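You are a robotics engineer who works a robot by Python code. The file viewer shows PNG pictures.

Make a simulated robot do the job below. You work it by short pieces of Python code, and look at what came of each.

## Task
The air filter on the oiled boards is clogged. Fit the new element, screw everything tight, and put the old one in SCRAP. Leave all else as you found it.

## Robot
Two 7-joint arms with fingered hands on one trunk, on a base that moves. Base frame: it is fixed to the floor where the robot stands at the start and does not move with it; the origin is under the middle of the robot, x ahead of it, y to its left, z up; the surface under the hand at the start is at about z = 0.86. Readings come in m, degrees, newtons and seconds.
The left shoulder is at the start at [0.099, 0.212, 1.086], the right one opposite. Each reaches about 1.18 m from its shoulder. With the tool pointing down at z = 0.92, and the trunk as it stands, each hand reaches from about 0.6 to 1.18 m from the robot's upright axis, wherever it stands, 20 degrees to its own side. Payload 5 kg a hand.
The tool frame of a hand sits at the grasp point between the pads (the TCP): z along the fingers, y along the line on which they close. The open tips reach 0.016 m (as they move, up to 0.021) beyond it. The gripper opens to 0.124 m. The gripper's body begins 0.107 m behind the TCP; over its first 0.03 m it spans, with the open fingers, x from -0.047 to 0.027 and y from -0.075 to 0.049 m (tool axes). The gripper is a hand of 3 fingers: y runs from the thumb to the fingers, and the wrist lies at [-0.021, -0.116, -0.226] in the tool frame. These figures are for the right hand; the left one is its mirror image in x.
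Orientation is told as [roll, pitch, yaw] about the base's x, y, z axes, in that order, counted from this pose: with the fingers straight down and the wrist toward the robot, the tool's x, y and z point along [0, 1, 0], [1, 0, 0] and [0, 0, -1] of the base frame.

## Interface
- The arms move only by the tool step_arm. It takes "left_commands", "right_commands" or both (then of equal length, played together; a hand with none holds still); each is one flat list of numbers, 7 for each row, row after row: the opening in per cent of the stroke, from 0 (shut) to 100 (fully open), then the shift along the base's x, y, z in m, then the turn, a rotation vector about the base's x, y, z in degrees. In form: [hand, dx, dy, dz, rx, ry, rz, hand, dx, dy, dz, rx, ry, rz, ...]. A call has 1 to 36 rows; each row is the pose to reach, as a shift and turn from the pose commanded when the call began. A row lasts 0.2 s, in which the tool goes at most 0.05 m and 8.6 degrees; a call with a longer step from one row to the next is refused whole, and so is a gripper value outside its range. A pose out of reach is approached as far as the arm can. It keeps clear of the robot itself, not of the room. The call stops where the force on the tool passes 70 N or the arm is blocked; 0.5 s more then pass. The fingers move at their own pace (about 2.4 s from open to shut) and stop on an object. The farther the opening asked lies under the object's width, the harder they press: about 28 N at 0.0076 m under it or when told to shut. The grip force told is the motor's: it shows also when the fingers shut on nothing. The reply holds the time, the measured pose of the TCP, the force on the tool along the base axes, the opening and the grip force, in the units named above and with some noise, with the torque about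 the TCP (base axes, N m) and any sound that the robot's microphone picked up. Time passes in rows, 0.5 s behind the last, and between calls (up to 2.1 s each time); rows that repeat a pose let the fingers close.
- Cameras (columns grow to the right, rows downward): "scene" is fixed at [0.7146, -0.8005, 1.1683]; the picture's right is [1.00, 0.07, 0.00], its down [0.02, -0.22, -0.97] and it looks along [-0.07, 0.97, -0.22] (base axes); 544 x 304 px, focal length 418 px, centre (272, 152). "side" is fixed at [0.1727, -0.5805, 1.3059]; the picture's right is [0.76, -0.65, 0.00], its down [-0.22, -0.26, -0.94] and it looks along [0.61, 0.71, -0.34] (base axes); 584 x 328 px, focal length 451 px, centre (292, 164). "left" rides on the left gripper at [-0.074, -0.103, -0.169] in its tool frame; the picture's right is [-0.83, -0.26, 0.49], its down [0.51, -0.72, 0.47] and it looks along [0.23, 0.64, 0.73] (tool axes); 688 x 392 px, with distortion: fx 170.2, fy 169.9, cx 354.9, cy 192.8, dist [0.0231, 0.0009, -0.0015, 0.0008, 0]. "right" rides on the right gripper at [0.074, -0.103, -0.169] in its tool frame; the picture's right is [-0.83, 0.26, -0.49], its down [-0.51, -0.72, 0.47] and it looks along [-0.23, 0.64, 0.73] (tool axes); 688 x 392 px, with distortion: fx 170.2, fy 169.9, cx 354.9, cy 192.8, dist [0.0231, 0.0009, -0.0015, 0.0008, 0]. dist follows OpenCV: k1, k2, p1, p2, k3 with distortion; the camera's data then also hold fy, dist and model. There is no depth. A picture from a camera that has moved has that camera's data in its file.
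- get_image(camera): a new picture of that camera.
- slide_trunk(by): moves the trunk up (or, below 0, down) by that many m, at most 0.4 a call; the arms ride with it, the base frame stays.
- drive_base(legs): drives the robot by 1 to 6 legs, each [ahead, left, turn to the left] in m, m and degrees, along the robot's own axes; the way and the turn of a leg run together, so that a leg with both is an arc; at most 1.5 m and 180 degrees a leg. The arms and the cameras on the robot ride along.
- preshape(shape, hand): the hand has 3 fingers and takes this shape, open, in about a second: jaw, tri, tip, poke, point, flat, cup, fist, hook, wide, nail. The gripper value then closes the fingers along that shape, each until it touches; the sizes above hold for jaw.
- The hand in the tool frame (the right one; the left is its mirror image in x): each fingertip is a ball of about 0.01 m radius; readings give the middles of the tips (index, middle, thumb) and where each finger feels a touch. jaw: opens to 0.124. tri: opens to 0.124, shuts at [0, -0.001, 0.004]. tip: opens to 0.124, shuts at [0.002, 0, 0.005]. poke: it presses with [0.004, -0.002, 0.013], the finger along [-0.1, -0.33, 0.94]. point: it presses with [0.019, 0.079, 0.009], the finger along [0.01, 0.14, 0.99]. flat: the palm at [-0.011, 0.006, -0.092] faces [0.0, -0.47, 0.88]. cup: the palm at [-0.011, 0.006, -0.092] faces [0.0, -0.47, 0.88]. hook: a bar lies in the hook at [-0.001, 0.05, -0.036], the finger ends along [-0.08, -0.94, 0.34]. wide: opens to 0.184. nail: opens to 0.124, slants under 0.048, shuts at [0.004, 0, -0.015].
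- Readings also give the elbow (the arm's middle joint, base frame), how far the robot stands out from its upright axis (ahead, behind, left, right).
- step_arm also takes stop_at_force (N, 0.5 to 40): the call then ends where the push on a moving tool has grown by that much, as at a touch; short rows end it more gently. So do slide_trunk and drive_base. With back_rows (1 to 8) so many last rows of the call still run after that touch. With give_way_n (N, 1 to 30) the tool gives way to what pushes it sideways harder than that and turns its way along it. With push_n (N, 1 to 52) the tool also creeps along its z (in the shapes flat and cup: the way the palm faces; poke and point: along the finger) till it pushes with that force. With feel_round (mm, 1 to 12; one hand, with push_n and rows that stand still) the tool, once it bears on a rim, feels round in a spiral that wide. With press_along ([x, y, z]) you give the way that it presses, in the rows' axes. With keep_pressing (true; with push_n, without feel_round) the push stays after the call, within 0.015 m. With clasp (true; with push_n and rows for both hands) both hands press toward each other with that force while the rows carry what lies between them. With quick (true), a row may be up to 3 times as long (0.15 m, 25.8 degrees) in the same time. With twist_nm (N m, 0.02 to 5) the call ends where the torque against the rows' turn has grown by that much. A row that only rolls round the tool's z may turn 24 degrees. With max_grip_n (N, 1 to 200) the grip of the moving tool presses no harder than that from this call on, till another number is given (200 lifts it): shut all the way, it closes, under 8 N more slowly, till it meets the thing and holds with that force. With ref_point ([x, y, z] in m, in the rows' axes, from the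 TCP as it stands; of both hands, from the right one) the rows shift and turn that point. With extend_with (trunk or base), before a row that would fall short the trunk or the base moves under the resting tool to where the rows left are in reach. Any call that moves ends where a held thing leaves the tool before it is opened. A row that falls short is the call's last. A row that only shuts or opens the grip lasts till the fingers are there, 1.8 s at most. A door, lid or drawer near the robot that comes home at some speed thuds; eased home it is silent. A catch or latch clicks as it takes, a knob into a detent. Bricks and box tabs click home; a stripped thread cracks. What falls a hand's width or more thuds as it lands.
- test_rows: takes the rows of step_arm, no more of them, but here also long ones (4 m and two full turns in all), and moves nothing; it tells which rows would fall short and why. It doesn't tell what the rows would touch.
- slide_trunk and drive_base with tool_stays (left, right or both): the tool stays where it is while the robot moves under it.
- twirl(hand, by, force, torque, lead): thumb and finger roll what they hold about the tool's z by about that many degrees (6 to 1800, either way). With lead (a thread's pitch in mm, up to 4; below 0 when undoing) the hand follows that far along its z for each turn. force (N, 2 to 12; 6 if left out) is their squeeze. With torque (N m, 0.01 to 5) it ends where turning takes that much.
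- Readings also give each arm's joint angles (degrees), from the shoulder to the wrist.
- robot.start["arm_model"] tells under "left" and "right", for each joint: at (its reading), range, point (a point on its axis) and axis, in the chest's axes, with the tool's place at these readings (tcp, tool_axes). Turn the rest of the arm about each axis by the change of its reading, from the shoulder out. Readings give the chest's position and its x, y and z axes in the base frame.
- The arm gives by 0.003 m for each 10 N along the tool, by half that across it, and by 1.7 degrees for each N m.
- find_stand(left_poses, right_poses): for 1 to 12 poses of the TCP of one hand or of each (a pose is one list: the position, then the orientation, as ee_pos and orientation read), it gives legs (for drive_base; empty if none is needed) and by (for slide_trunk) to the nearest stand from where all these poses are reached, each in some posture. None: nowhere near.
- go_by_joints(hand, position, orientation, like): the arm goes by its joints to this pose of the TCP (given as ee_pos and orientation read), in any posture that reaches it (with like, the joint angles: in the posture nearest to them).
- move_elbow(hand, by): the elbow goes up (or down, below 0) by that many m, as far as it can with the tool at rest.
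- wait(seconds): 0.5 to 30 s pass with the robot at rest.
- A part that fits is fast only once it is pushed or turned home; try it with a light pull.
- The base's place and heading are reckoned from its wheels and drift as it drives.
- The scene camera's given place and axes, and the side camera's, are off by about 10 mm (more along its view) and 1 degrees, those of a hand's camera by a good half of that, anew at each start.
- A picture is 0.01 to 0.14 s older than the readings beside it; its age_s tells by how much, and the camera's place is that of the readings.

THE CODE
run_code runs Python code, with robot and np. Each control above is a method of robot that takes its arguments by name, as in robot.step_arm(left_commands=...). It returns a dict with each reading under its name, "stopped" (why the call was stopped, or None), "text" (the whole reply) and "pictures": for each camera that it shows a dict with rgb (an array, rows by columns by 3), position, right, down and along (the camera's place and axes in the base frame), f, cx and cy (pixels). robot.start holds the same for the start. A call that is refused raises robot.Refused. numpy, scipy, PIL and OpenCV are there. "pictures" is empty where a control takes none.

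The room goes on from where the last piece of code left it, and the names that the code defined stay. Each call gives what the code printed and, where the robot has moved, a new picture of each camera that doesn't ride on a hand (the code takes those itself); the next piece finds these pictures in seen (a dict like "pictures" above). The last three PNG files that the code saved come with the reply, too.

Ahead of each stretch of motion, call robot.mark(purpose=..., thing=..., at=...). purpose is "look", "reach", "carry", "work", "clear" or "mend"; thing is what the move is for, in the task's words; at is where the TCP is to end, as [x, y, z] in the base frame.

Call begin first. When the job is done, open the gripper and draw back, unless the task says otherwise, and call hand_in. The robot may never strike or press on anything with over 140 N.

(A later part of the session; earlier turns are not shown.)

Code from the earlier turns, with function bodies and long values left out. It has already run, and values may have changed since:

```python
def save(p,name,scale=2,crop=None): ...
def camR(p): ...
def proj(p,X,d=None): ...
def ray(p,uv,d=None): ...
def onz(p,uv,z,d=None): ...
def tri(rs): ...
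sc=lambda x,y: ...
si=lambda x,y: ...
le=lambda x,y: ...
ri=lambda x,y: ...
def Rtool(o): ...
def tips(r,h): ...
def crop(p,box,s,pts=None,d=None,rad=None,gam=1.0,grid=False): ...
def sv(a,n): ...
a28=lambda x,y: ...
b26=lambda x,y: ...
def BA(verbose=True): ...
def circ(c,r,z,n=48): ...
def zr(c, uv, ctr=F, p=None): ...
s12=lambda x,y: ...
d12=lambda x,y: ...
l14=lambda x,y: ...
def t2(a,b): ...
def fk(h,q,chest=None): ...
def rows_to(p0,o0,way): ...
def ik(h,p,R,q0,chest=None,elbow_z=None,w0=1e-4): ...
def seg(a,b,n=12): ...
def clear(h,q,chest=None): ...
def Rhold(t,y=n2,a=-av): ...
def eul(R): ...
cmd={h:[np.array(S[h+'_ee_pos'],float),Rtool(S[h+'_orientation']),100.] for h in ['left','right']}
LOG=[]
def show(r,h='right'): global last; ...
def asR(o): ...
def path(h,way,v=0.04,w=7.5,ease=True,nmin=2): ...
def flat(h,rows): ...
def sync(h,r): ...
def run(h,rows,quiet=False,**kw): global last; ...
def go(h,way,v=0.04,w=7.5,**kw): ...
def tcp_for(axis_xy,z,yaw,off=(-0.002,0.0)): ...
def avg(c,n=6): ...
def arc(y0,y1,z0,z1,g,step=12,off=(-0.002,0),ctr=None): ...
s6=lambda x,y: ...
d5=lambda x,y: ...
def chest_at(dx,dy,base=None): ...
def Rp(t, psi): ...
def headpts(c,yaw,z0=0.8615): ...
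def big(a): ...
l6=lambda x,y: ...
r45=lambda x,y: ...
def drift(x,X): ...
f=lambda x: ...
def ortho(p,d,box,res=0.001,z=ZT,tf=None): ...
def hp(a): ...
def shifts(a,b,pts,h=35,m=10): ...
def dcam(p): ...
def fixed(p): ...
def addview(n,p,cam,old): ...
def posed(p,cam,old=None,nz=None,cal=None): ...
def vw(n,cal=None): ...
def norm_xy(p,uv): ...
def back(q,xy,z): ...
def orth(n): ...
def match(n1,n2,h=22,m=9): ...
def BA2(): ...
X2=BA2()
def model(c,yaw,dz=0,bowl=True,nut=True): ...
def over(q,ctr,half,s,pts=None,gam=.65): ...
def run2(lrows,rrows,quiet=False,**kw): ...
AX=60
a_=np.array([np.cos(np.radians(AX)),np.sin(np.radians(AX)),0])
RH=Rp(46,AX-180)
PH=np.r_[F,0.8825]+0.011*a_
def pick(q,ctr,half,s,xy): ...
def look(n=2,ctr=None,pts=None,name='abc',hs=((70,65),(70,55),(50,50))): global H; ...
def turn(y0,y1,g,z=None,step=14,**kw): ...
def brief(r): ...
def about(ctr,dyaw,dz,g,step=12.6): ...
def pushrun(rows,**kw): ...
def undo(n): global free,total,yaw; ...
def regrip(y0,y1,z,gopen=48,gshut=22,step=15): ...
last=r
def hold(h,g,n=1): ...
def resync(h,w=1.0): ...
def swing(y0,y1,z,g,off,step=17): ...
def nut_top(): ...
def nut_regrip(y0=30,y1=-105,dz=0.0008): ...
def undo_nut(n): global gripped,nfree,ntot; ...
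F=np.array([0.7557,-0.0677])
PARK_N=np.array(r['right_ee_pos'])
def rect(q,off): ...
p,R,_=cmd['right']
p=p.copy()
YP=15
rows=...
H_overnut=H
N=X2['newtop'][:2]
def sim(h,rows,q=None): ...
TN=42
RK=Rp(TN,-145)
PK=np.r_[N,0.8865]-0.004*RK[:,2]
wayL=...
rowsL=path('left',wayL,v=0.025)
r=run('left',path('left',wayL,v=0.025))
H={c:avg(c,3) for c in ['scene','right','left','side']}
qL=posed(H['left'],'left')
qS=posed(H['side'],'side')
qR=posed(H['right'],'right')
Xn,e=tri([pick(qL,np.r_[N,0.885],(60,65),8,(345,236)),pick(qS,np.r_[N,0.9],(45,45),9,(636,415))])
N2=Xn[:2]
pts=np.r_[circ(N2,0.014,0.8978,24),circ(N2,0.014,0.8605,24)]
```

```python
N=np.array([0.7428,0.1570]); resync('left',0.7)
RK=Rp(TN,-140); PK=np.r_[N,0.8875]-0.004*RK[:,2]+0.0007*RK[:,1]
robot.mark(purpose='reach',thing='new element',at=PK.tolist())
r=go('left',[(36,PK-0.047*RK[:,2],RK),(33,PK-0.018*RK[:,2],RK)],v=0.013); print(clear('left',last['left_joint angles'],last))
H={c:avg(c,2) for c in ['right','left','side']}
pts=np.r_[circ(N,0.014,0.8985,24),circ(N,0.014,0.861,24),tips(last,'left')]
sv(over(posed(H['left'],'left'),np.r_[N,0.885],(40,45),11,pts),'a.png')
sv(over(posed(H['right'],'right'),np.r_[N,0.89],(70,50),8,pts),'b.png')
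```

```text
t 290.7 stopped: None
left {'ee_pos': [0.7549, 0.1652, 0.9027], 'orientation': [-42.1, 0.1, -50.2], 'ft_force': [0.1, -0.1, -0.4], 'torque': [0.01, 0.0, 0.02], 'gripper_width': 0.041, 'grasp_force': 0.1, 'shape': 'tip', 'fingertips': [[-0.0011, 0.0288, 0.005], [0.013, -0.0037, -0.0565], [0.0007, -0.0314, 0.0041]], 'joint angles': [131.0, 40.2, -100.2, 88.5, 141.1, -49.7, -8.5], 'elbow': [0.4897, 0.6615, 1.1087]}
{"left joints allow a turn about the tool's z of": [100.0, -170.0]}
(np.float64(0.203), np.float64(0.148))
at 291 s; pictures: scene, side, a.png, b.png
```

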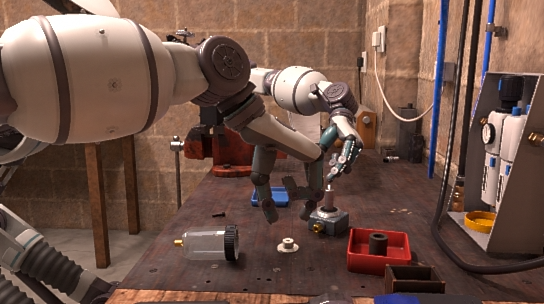

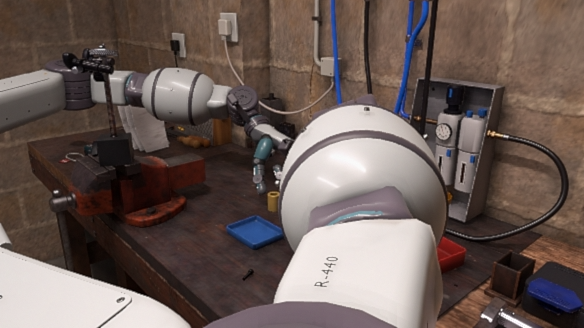

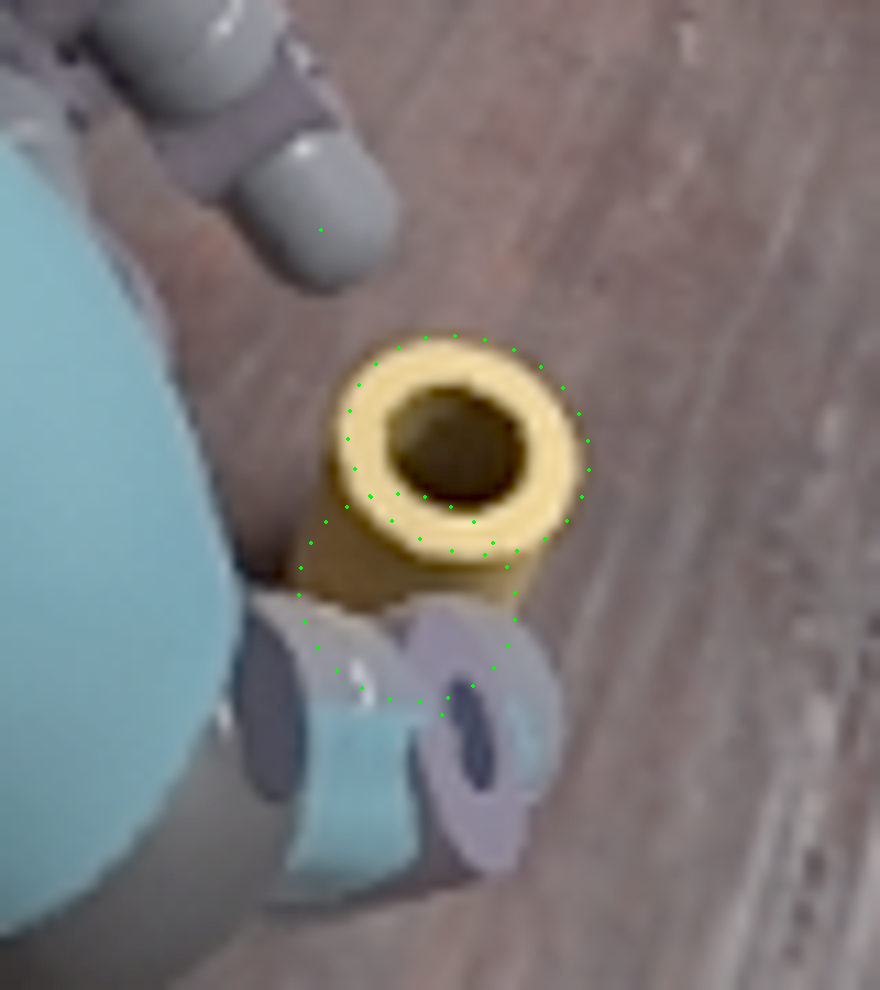

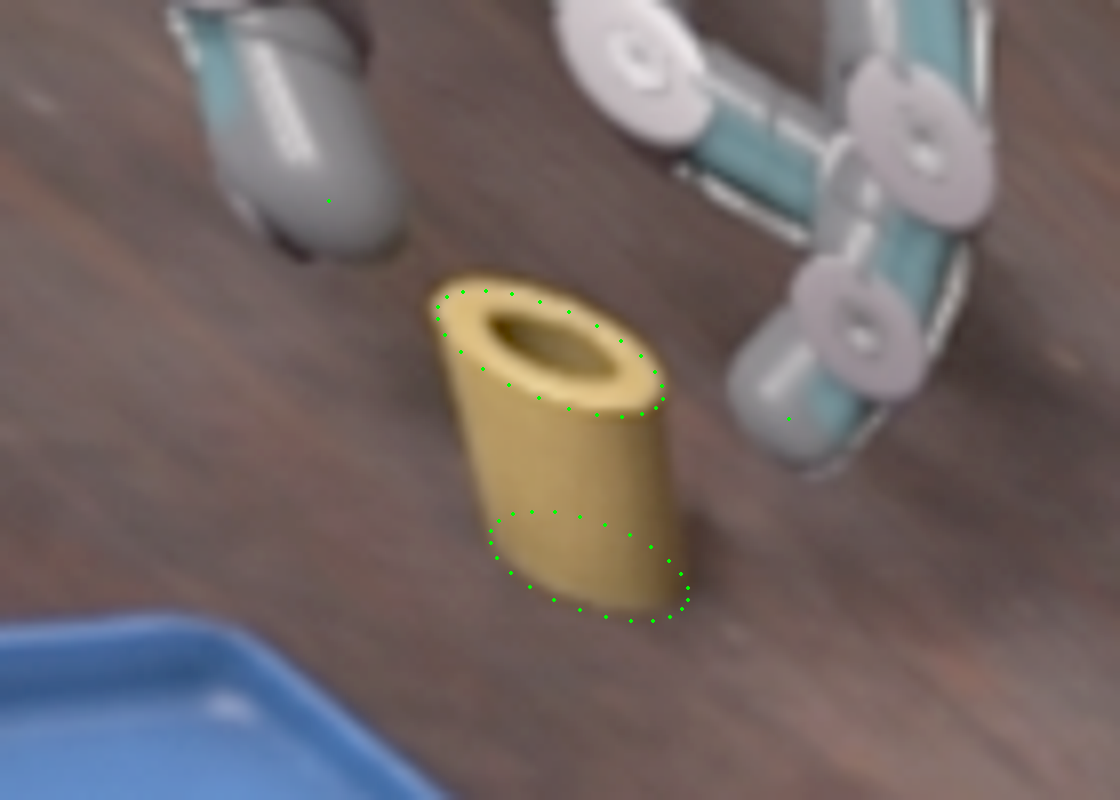

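```python
N=N+np.array([0.0005,0.0006]); PK=np.r_[N,0.8875]-0.004*RK[:,2]+0.0007*RK[:,1]; resync('left',0.5)
r=go('left',[(29,PK,RK)],v=0.008,quiet=True)
r=run('left',hold('left',0),max_grip_n=11)
H={c:avg(c,2) for c in ['right','left']}; H_pk=H; R_pk=last
pts=np.r_[circ(N,0.014,0.8985,24),circ(N,0.014,0.861,24),tips(last,'left')]
sv(over(posed(H['left'],'left'),np.r_[N,0.885],(40,45),11,pts),'a.png')
sv(over(posed(H['right'],'right'),np.r_[N,0.89],(70,50),8,pts),'b.png')
RF=Rp(TN,-120); PF=lambda zb:np.r_[F,zb+0.0265]-0.004*RF[:,2]+0.0007*RF[:,1]
wayF=[(0,PK+[0,0,0.03],RK),(0,[0.755,0.06,0.975],Rp(TN,-130)),(0,PF(0.958),RF)]
q=sim('left',path('left',wayF,v=0.03)+[(0,PF(0.93),RF),(0,PF(0.90),RF),(0,PH,RH)])
```

```text
t 293.4 stopped: None
left {'ee_pos': [0.7452, 0.1582, 0.8912], 'orientation': [-42.1, 0.1, -50.2], 'ft_force': [-0.8, 0.0, 0.9], 'mean force': [-0.13, -0.03, -0.01], 'torque': [0.01, -0.01, -0.02], 'gripper_width': 0.0265, 'grasp_force': 11.2, 'shape': 'tip', 'fingertips': [[-0.0017, 0.021, 0.0049], [0.012, -0.0048, -0.063], [-0.0004, -0.022, 0.0033]], 'touch': [[-0.0006, 0.014, 0.004], None, [-0.0001, -0.0129, 0.003]], 'joint angles': [130.1, 40.3, -100.4, 89.9, 140.1, -48.2, -8.0], 'elbow': [0.4879, 0.6625, 1.1031]}
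{"left joints allow a turn about the tool's z of": [100.0, -170.0]}
[0.746 0.159 0.904] [ 131.   41. -100.   90.  140.  -48.   -7.] 0.0 [0.49 0.66 1.11] [0.8  0.35 1.06] [0.205, 0.143]
[0.746 0.159 0.921] [ 132.   41. -100.   90.  140.  -49.   -6.] 0.0 [0.48 0.66 1.12] [0.8  0.35 1.07] [0.207, 0.154]
[0.747 0.152 0.935] [ 134.   41. -101.   92.  140.  -47.   -3.] 0.0 [0.48 0.66 1.13] [0.79 0.35 1.09] [0.211, 0.162]
[0.749 0.132 0.95 ] [ 136.   39. -102.   92.  139.  -45.    1.] 0.0 [0.49 0.66 1.14] [0.79 0.33 1.1 ] [0.211, 0.17]
[0.752 0.101 0.964] [ 138.   37. -103.   93.  138.  -41.    6.] 0.0 [0.5  0.64 1.16] [0.78 0.3  1.12] [0.209, 0.179]
[0.755 0.068 0.973] [ 140.   34. -105.   93.  136.  -37.   11.] 0.0 [0.51 0.62 1.18] [0.78 0.27 1.13] [0.207, 0.188]
[0.756 0.04  0.978] [ 142.   31. -107.   93.  135.  -33.   16.] 0.0 [0.51 0.6  1.19] [0.77 0.24 1.13] [0.205, 0.195]
[0.756 0.013 0.982] [ 145.   29. -109.   94.  134.  -30.   21.] 0.0 [0.52 0.58 1.21] [0.76 0.22 1.14] [0.2, 0.202]
[ 0.757 -0.012  0.985] [ 147.   26. -112.   93.  133.  -26.   25.] 0.0 [0.52 0.56 1.23] [0.75 0.19 1.14] [0.196, 0.2]
[ 0.757 -0.034  0.987] [ 149.   23. -114.   93.  133.  -24.   29.] 0.0 [0.52 0.54 1.24] [0.75 0.17 1.14] [0.181, 0.189]
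[ 0.758 -0.052  0.987] [ 150.   21. -116.   93.  132.  -21.   32.] 0.0 [0.53 0.52 1.25] [0.74 0.15 1.14] [0.169, 0.179]
[ 0.758 -0.066  0.987] [ 151.   19. -117.   93.  132.  -19.   35.] 0.0 [0.53 0.5  1.26] [0.74 0.14 1.14] [0.16, 0.169]
[ 0.758 -0.066  0.959] [ 150.   19. -118.   93.  131.  -17.   34.] 0.0 [0.53 0.5  1.25] [0.74 0.14 1.11] [0.156, 0.17]
[ 0.758 -0.066  0.929] [ 148.   18. -120.   93.  130.  -15.   34.] 0.0 [0.54 0.5  1.24] [0.74 0.14 1.08] [0.152, 0.173]
[ 0.763 -0.059  0.882] [ 140.   20. -116.   92.  130.  -14.   29.] 0.0 [0.55 0.52 1.18] [0.75 0.15 1.02] [0.152, 0.129]
at 293 s; pictures: scene, side, a.png, b.png
```

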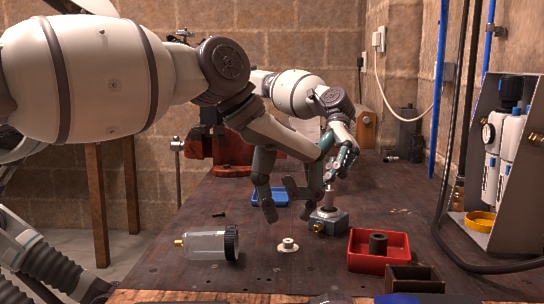

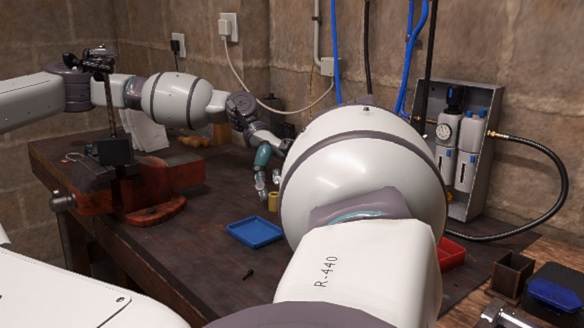

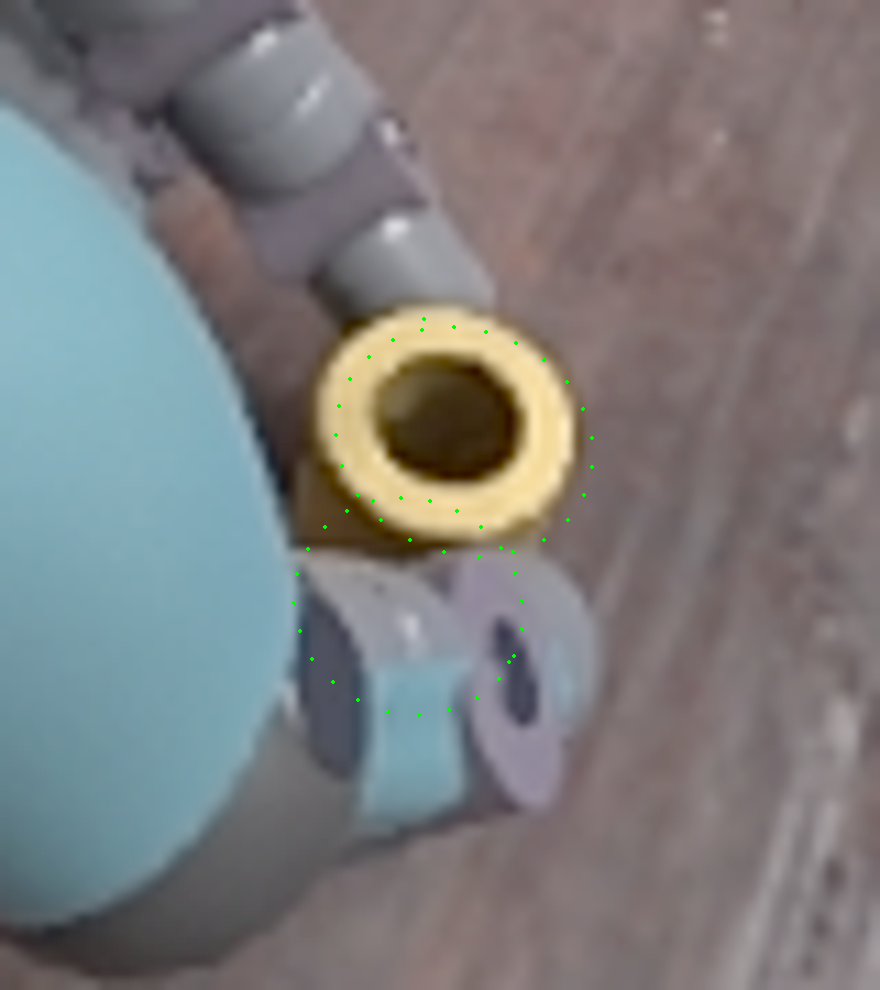

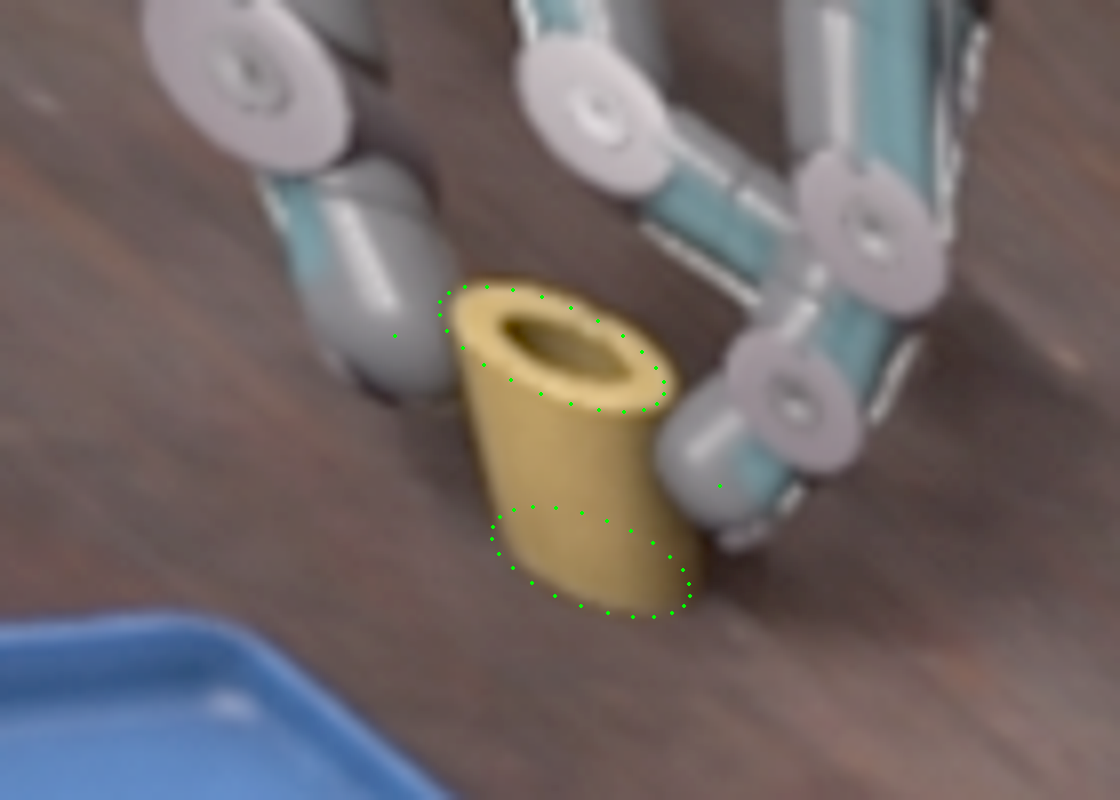

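```python
Nh=np.r_[N+[0.0013,-0.0005],0.861]   # element's bottom centre while pinched
EB=Rtool(R_pk['left_orientation']).T@(Nh-np.array(R_pk['left_ee_pos'])); print(EB)
PF=lambda zb,c=None:np.r_[F if c is None else c,zb]-RF@EB
robot.mark(purpose='carry',thing='new element',at=PF(0.901).tolist())
resync('left',0.5)
wayF=[(0,PK+[0,0,0.03],RK),(0,[0.755,0.06,0.975],Rp(TN,-130)),(0,PF(0.962),RF),(0,PF(0.951),RF)]
r=go('left',wayF,v=0.024); print(clear('left',last['left_joint angles'],last))
def elem(r,h=0.0375):
    b=np.array(r['left_ee_pos'])+Rtool(r['left_orientation'])@EB; return b,np.r_[circ(b,0.014,b[2],24),circ(b,0.014,b[2]+h,24)]
b,pe=elem(last); print(b)
post=lambda c:np.r_[circ(c,0.007,0.937,14),circ(c,0.021,0.9005,24),[np.r_[c,0.9453]]]
look(n=4,ctr=np.r_[F,0.945],pts=np.r_[pe,post(F)],hs=((55,65),(55,60),(40,45)))
```

```text
[0.01938184 0.00051375 0.02318815]
t 297.2 stopped: None
left {'ee_pos': [0.756, -0.0662, 0.9807], 'orientation': [-41.9, -0.1, -30.3], 'ft_force': [0.0, -0.4, -1.7], 'torque': [0.0, 0.03, 0.03], 'gripper_width': 0.0266, 'grasp_force': 10.8, 'shape': 'tip', 'fingertips': [[-0.0017, 0.021, 0.0049], [0.0124, -0.0027, -0.0709], [-0.0017, -0.0215, 0.0029]], 'touch': [[-0.0027, 0.0149, 0.0043], None, [-0.0007, -0.0123, 0.0031]], 'joint angles': [150.4, 18.9, -117.0, 92.7, 131.2, -19.2, 34.7], 'elbow': [0.5272, 0.5037, 1.2596]}
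{"left joints allow a turn about the tool's z of": [140.0, -160.0]}
(np.float64(0.158), np.float64(0.169))
[ 0.75595445 -0.06740071  0.95049791]
at 297 s; pictures: scene, side, a.png, b.png, c.png
```

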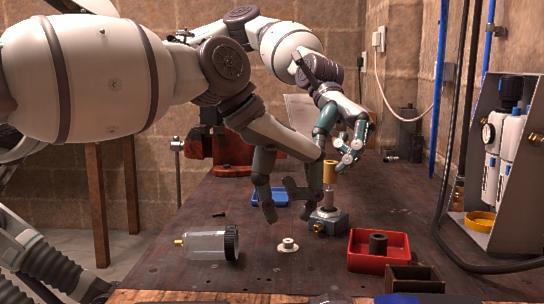

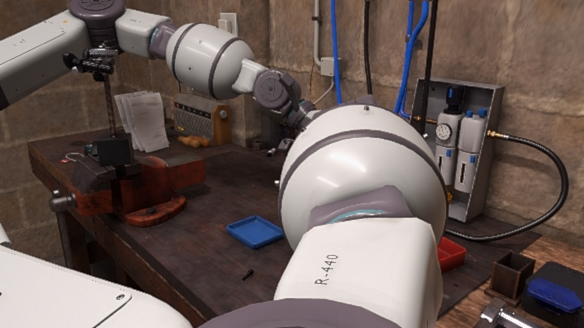

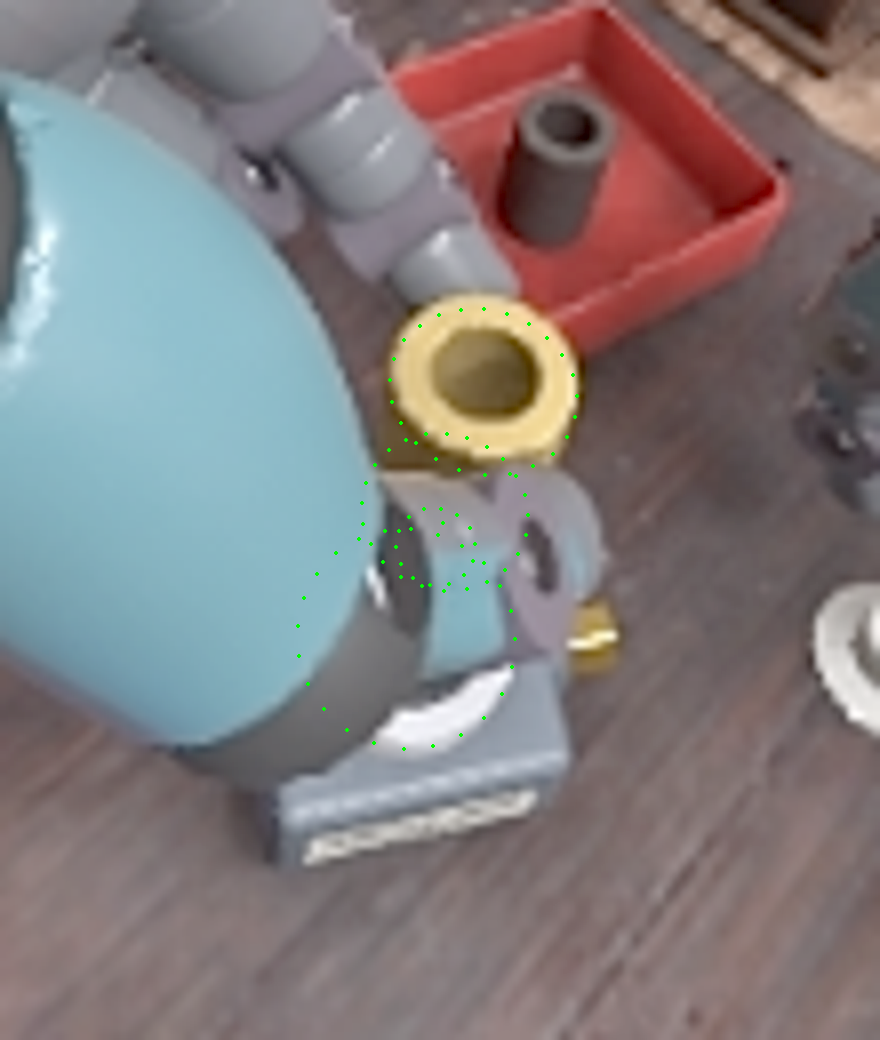

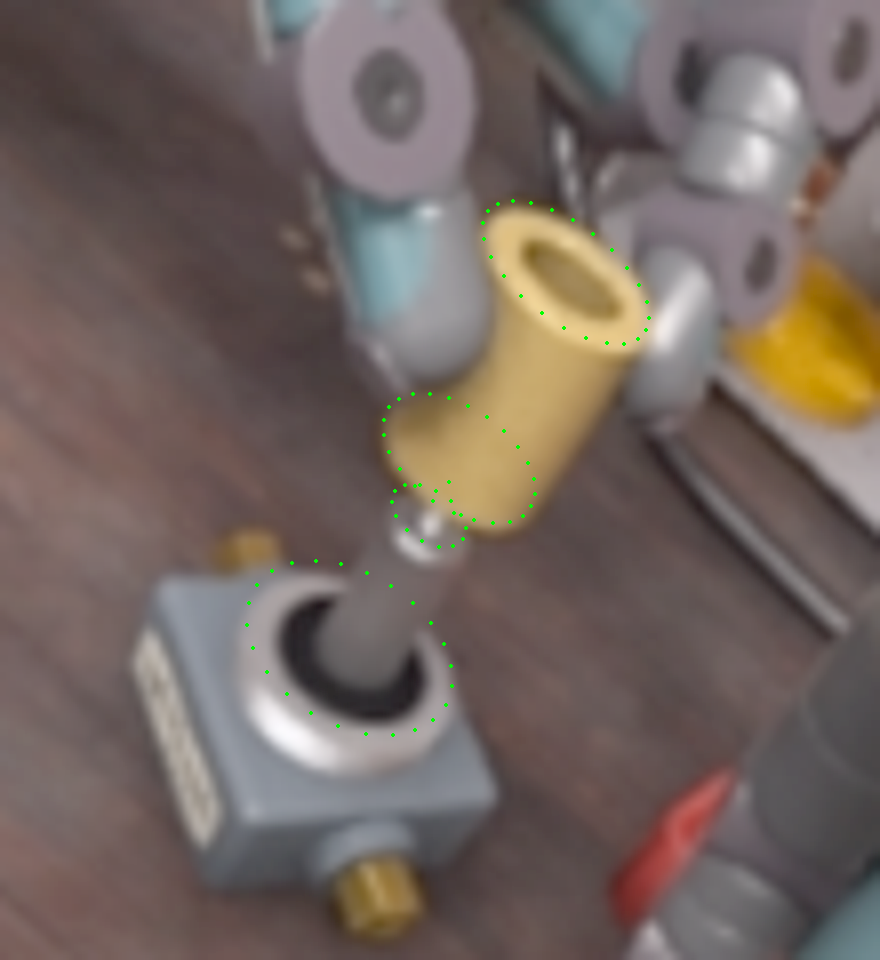

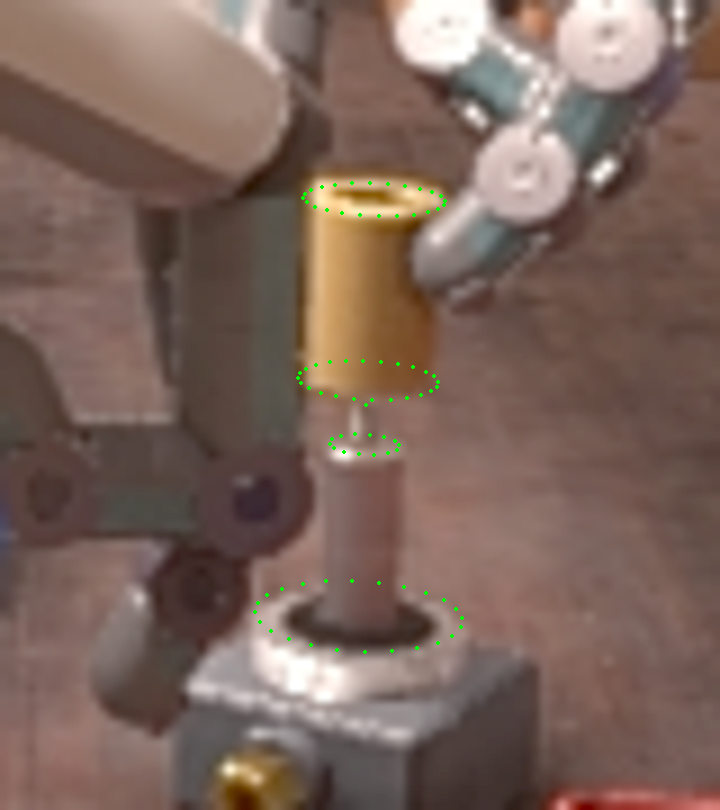

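```python
resync('left'); p=cmd['left'][0]+np.array([-0.0011,-0.0011,0]); z0=b[2]
rows=[(0,p+[0,0,zb-z0],RF) for zb in np.r_[np.arange(0.947,0.927,-0.003),np.arange(0.924,0.895,-0.004)]]
r=run('left',rows,stop_at_force=3.0)
b,pe=elem(last); print(b)
look(n=3,ctr=np.r_[F,0.925],pts=None,hs=((55,65),(55,60),(40,45)))
```

```text
t 300.9 stopped: stopped in row 15 (left hand): the force on the tool changed by as much as was asked; the commanded pose now lies on the row's line, as far along as the tool got
left {'ee_pos': [0.7548, -0.0672, 0.9303], 'orientation': [-41.9, -0.1, -30.3], 'ft_force': [0.1, 0.1, 0.0], 'torque': [0.0, 0.03, 0.02], 'gripper_width': 0.025, 'grasp_force': 11.2, 'shape': 'tip', 'fingertips': [[-0.0022, 0.0221, 0.0053], [0.0124, -0.0027, -0.0709], [-0.0008, -0.0213, 0.0024]], 'touch': [[-0.0025, 0.0149, 0.0034], None, [-0.0004, -0.0131, 0.0033]], 'joint angles': [147.6, 18.1, -119.3, 93.2, 129.6, -15.3, 34.1], 'elbow': [0.5367, 0.4972, 1.2371]}
{"left joints allow a turn about the tool's z of": [140.0, -170.0], 'stopped in row 15 (left hand)': "the force on the tool changed by as much as was asked; the commanded pose now lies on the row's line, as far along as the tool got"}
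[ 0.75475445 -0.06840071  0.90009791]
at 301 s; pictures: scene, side, a.png, b.png, c.png
```

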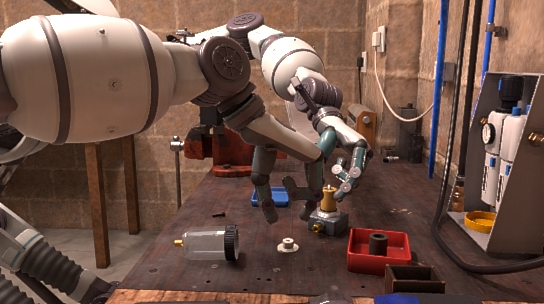

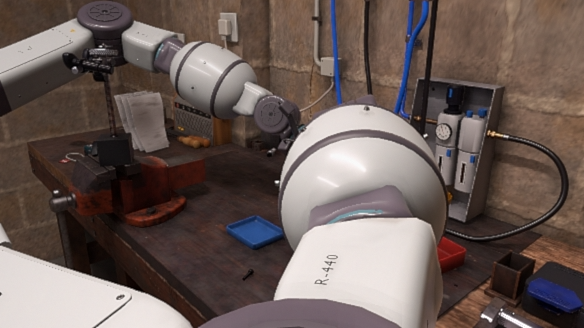

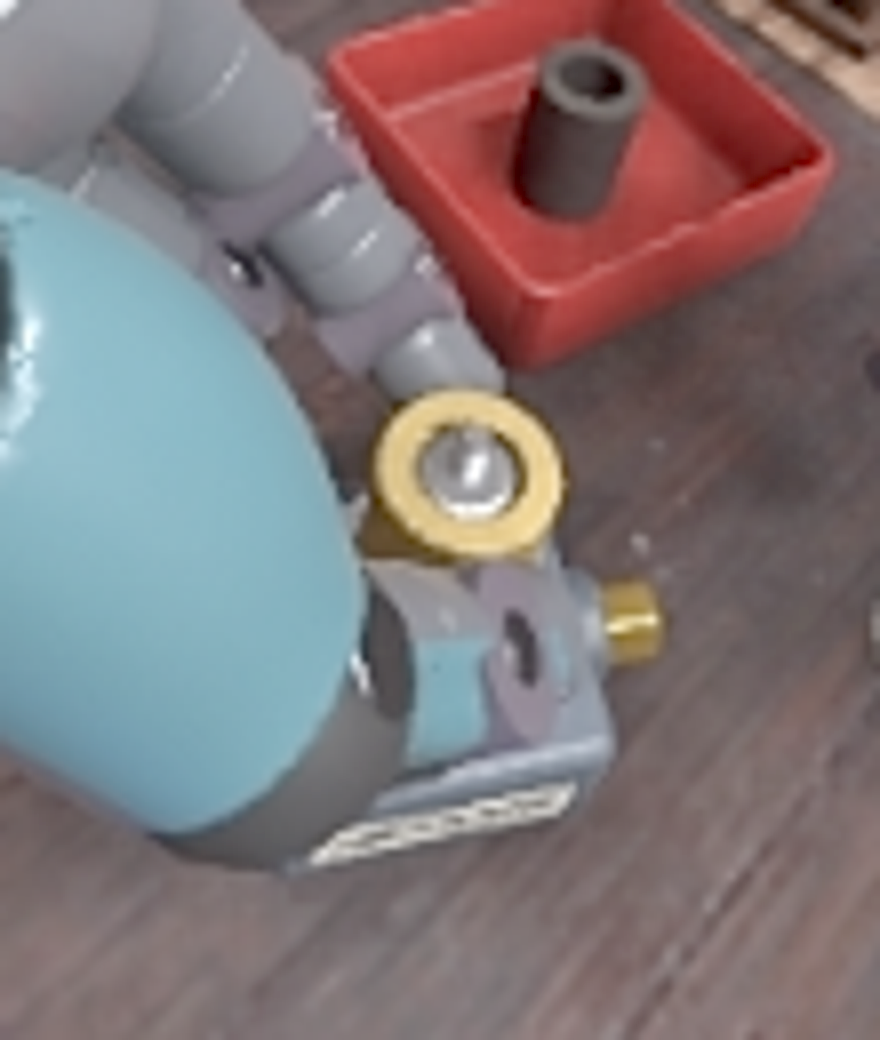

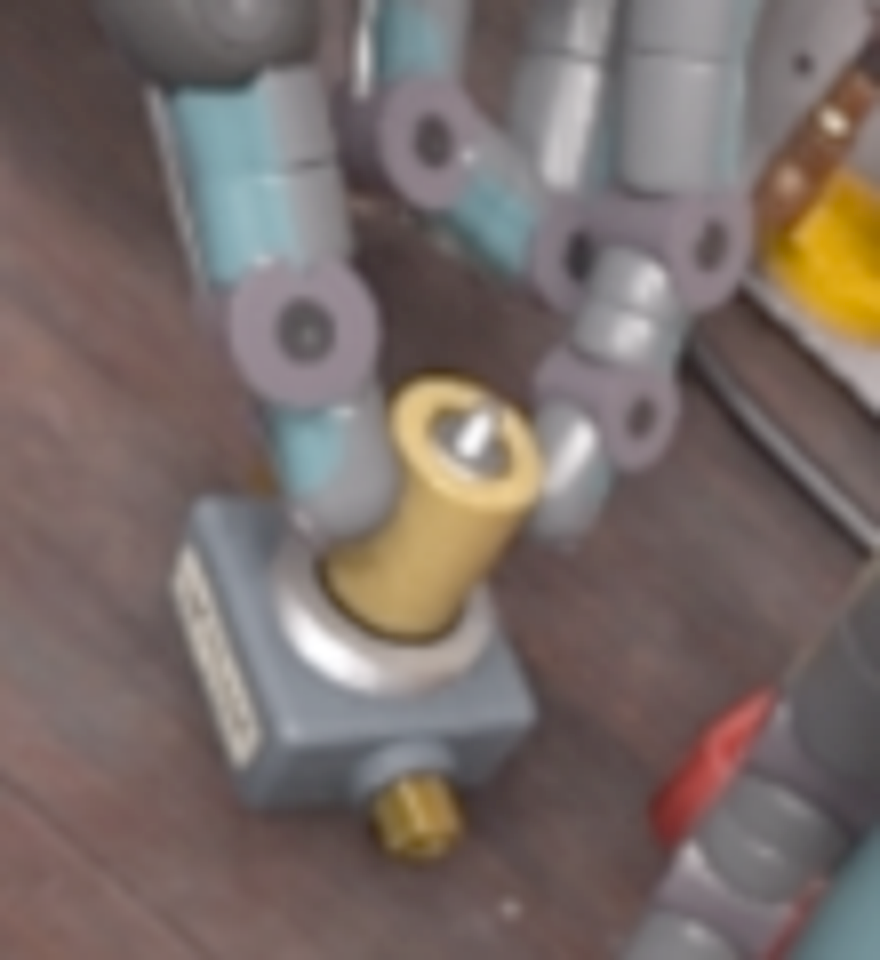

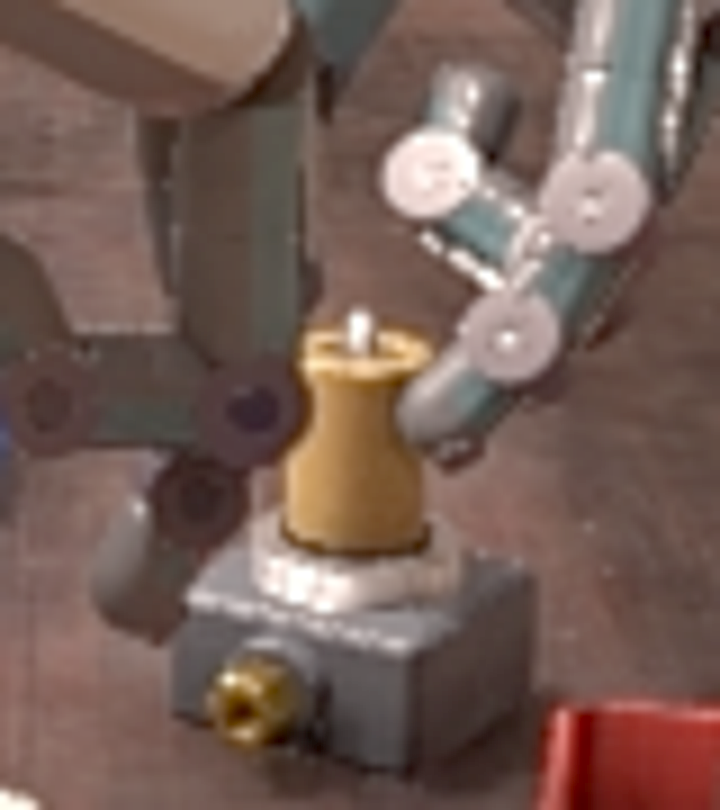

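```python
F=np.array([0.7550,-0.0683])
robot.mark(purpose='reach',thing='filter head',at=(np.r_[F,0.8825]+0.011*a_).tolist())
r=run('left',hold('left',60),quiet=True)
resync('left'); PH=np.r_[F,0.8822]+0.011*a_
r=go('left',[(60,PH+0.004*a_+[0,0,0.03],Rp(44,-120)),(58,PH+0.001*a_+[0,0,0.008],RH),(58,PH,RH)],v=0.008,stop_at_force=4); print(clear('left',last['left_joint angles'],last))
look(n=2,ctr=np.r_[F,0.905],pts=np.r_[model(F,AX,0.001,False,False),post(F)],hs=((60,65),(60,55),(45,45)))
```

```text
t 305.4 stopped: None
left {'ee_pos': [0.7609, -0.0592, 0.8822], 'orientation': [-45.8, 0.0, -29.9], 'ft_force': [-0.5, 0.6, -0.2], 'torque': [0.01, 0.0, 0.01], 'gripper_width': 0.0731, 'grasp_force': 0.1, 'shape': 'tip', 'fingertips': [[-0.0004, 0.0465, 0.0053], [0.0131, -0.0038, -0.0564], [-0.0005, -0.047, 0.0035]], 'joint angles': [139.7, 20.5, -116.2, 92.2, 128.0, -14.0, 31.0], 'elbow': [0.5482, 0.518, 1.1769]}
{"left joints allow a turn about the tool's z of": [140.0, -170.0]}
(np.float64(0.152), np.float64(0.127))
at 305 s; pictures: scene, side, a.png, b.png, c.png
```

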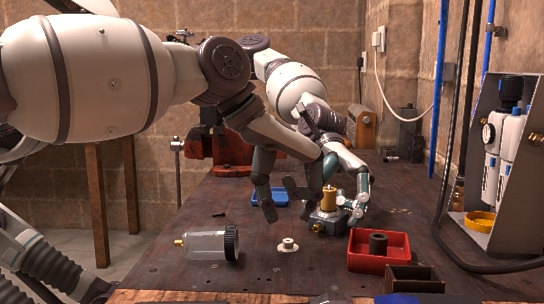

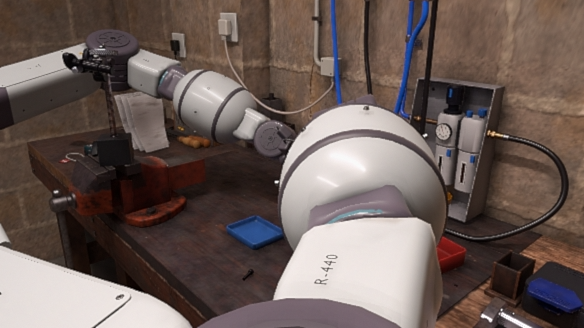

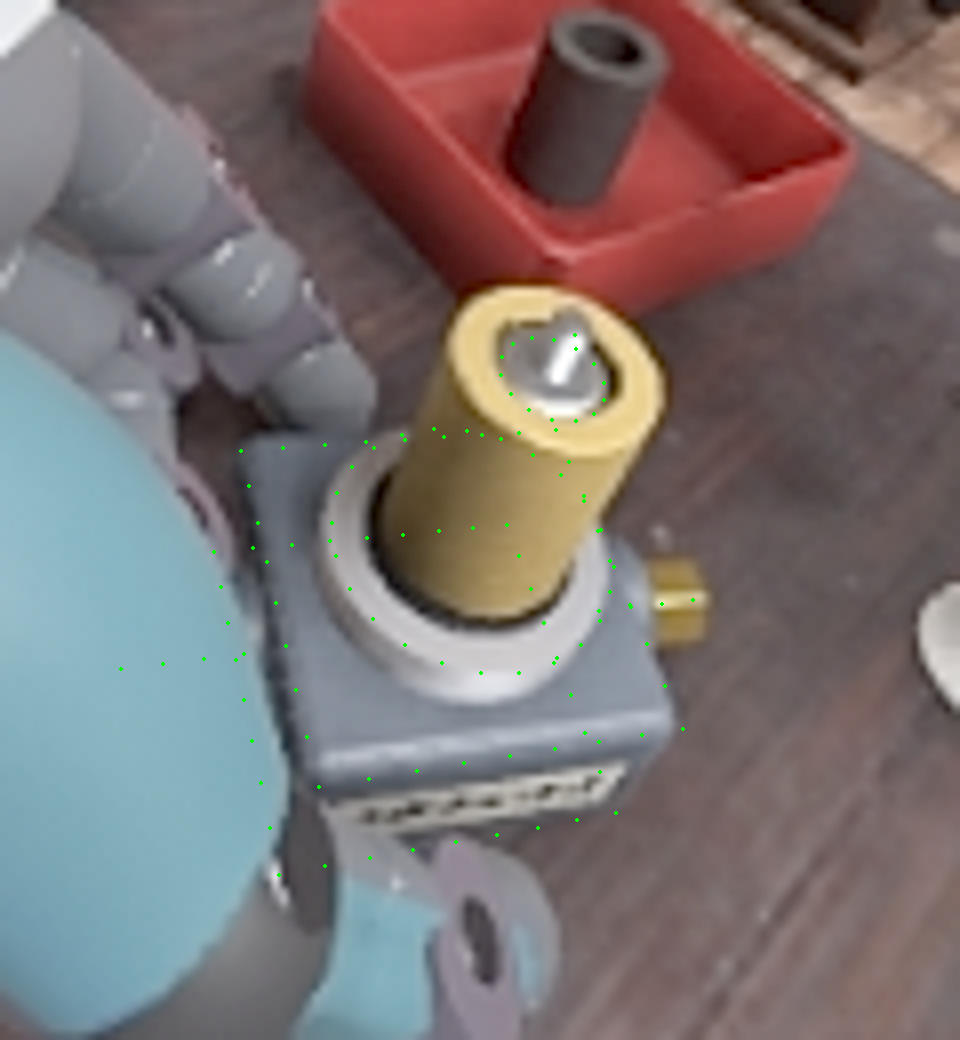

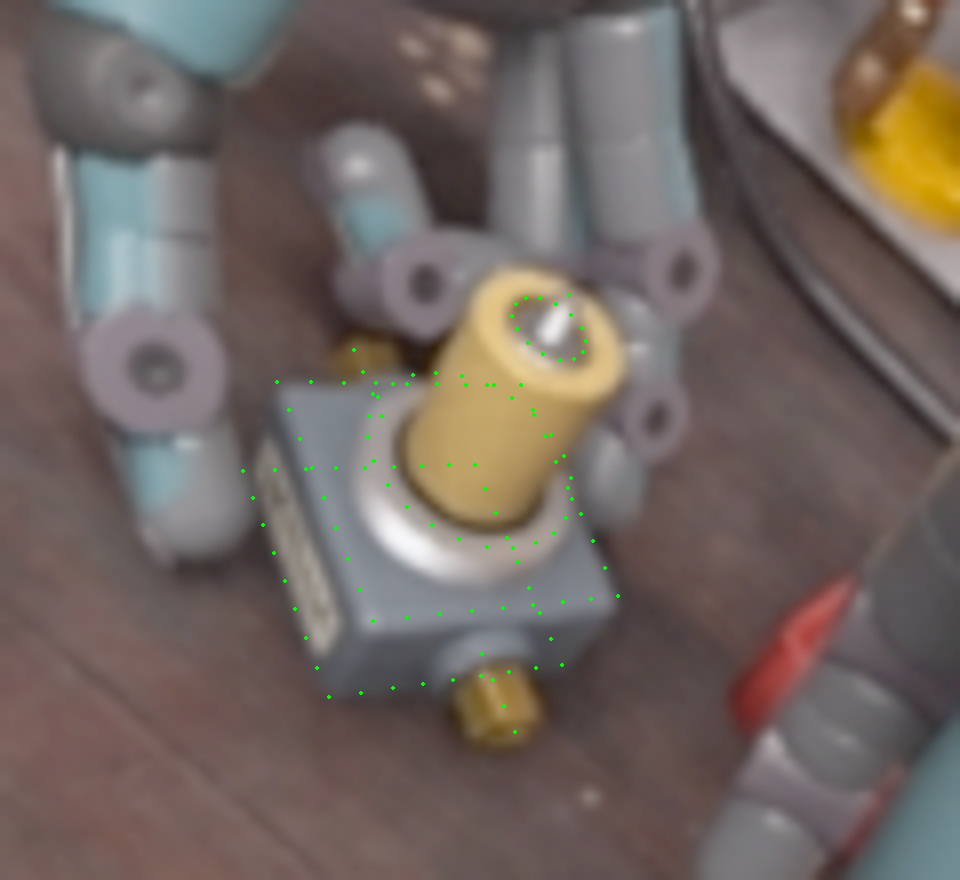

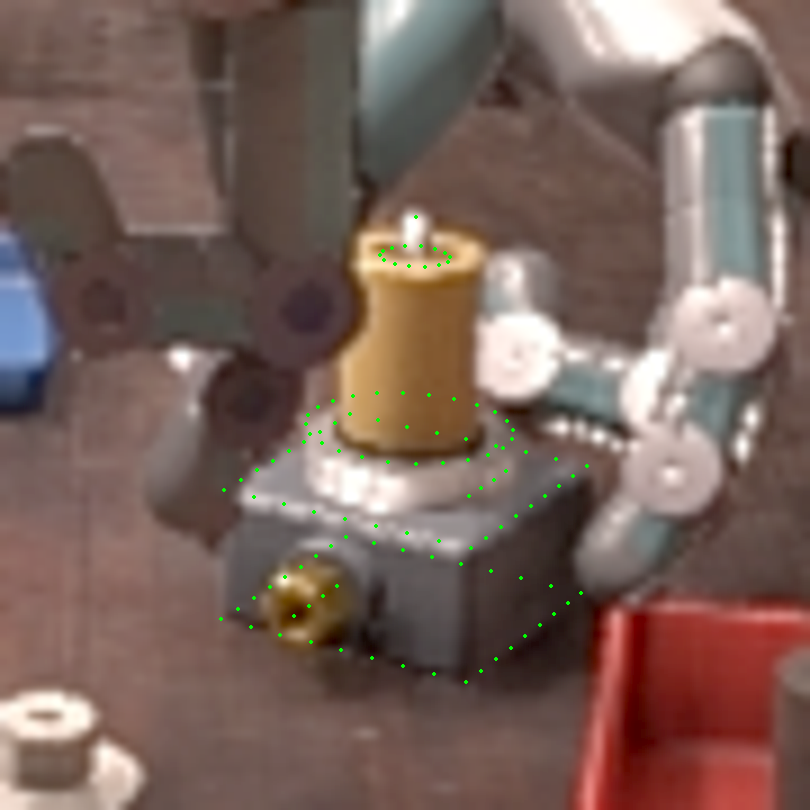

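```python
robot.mark(purpose='work',thing='filter head',at=PH.tolist())
r=run('left',hold('left',25),max_grip_n=200)
H={c:avg(c,4) for c in ['scene','right','left']}
qs={c:posed(H[c],c) for c in H}
Xn0,e=tri([pick(posed(H_overnut['left'],'left'),np.r_[[0.7557,-0.0677],0.92],(110,70),6,(1054,555)),pick(posed(H_overnut['right'],'right'),PARK_N-[0,0,0.01],(50,45),9,(456,380))]); print(Xn0,e)
nutm=lambda c,zt:np.r_[circ(c,0.0095,zt,16),circ(c,0.018,zt-0.0135,28),[np.r_[c[:2],zt]]]
sv(np.hstack([over(qs[c],Xn0,(20,20),12,nutm(Xn0,Xn0[2])) for c in ['left','right','scene']]),'a.png')
sv(np.hstack([over(qs[c],np.r_[F,0.94],(20,20),12,np.r_[circ(F,0.014,0.9377,24),[np.r_[F,0.9455]]]) for c in ['left','right','scene']]),'b.png')
```

```text
t 307.0 stopped: None
left {'ee_pos': [0.7611, -0.0592, 0.8823], 'orientation': [-45.8, 0.0, -30.0], 'ft_force': [0.2, -0.1, -0.1], 'mean force': [0.22, -0.08, 0.05], 'torque': [0.02, 0.02, 0.01], 'gripper_width': 0.0491, 'grasp_force': 27.7, 'shape': 'tip', 'fingertips': [[0.0003, 0.0352, 0.0047], [0.0126, -0.0043, -0.0655], [0.0005, -0.0359, 0.0039]], 'touch': [[0.0002, 0.0298, 0.0051], None, [-0.0001, -0.0282, 0.0047]], 'joint angles': [139.7, 20.5, -116.1, 92.1, 128.1, -14.1, 30.9], 'elbow': [0.5482, 0.518, 1.1769]}
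{"left joints allow a turn about the tool's z of": [140.0, -170.0]}
[ 0.68525717 -0.1603171   0.87438829] [0.1, 0.1]
at 307 s; pictures: scene, side, a.png, b.png
```

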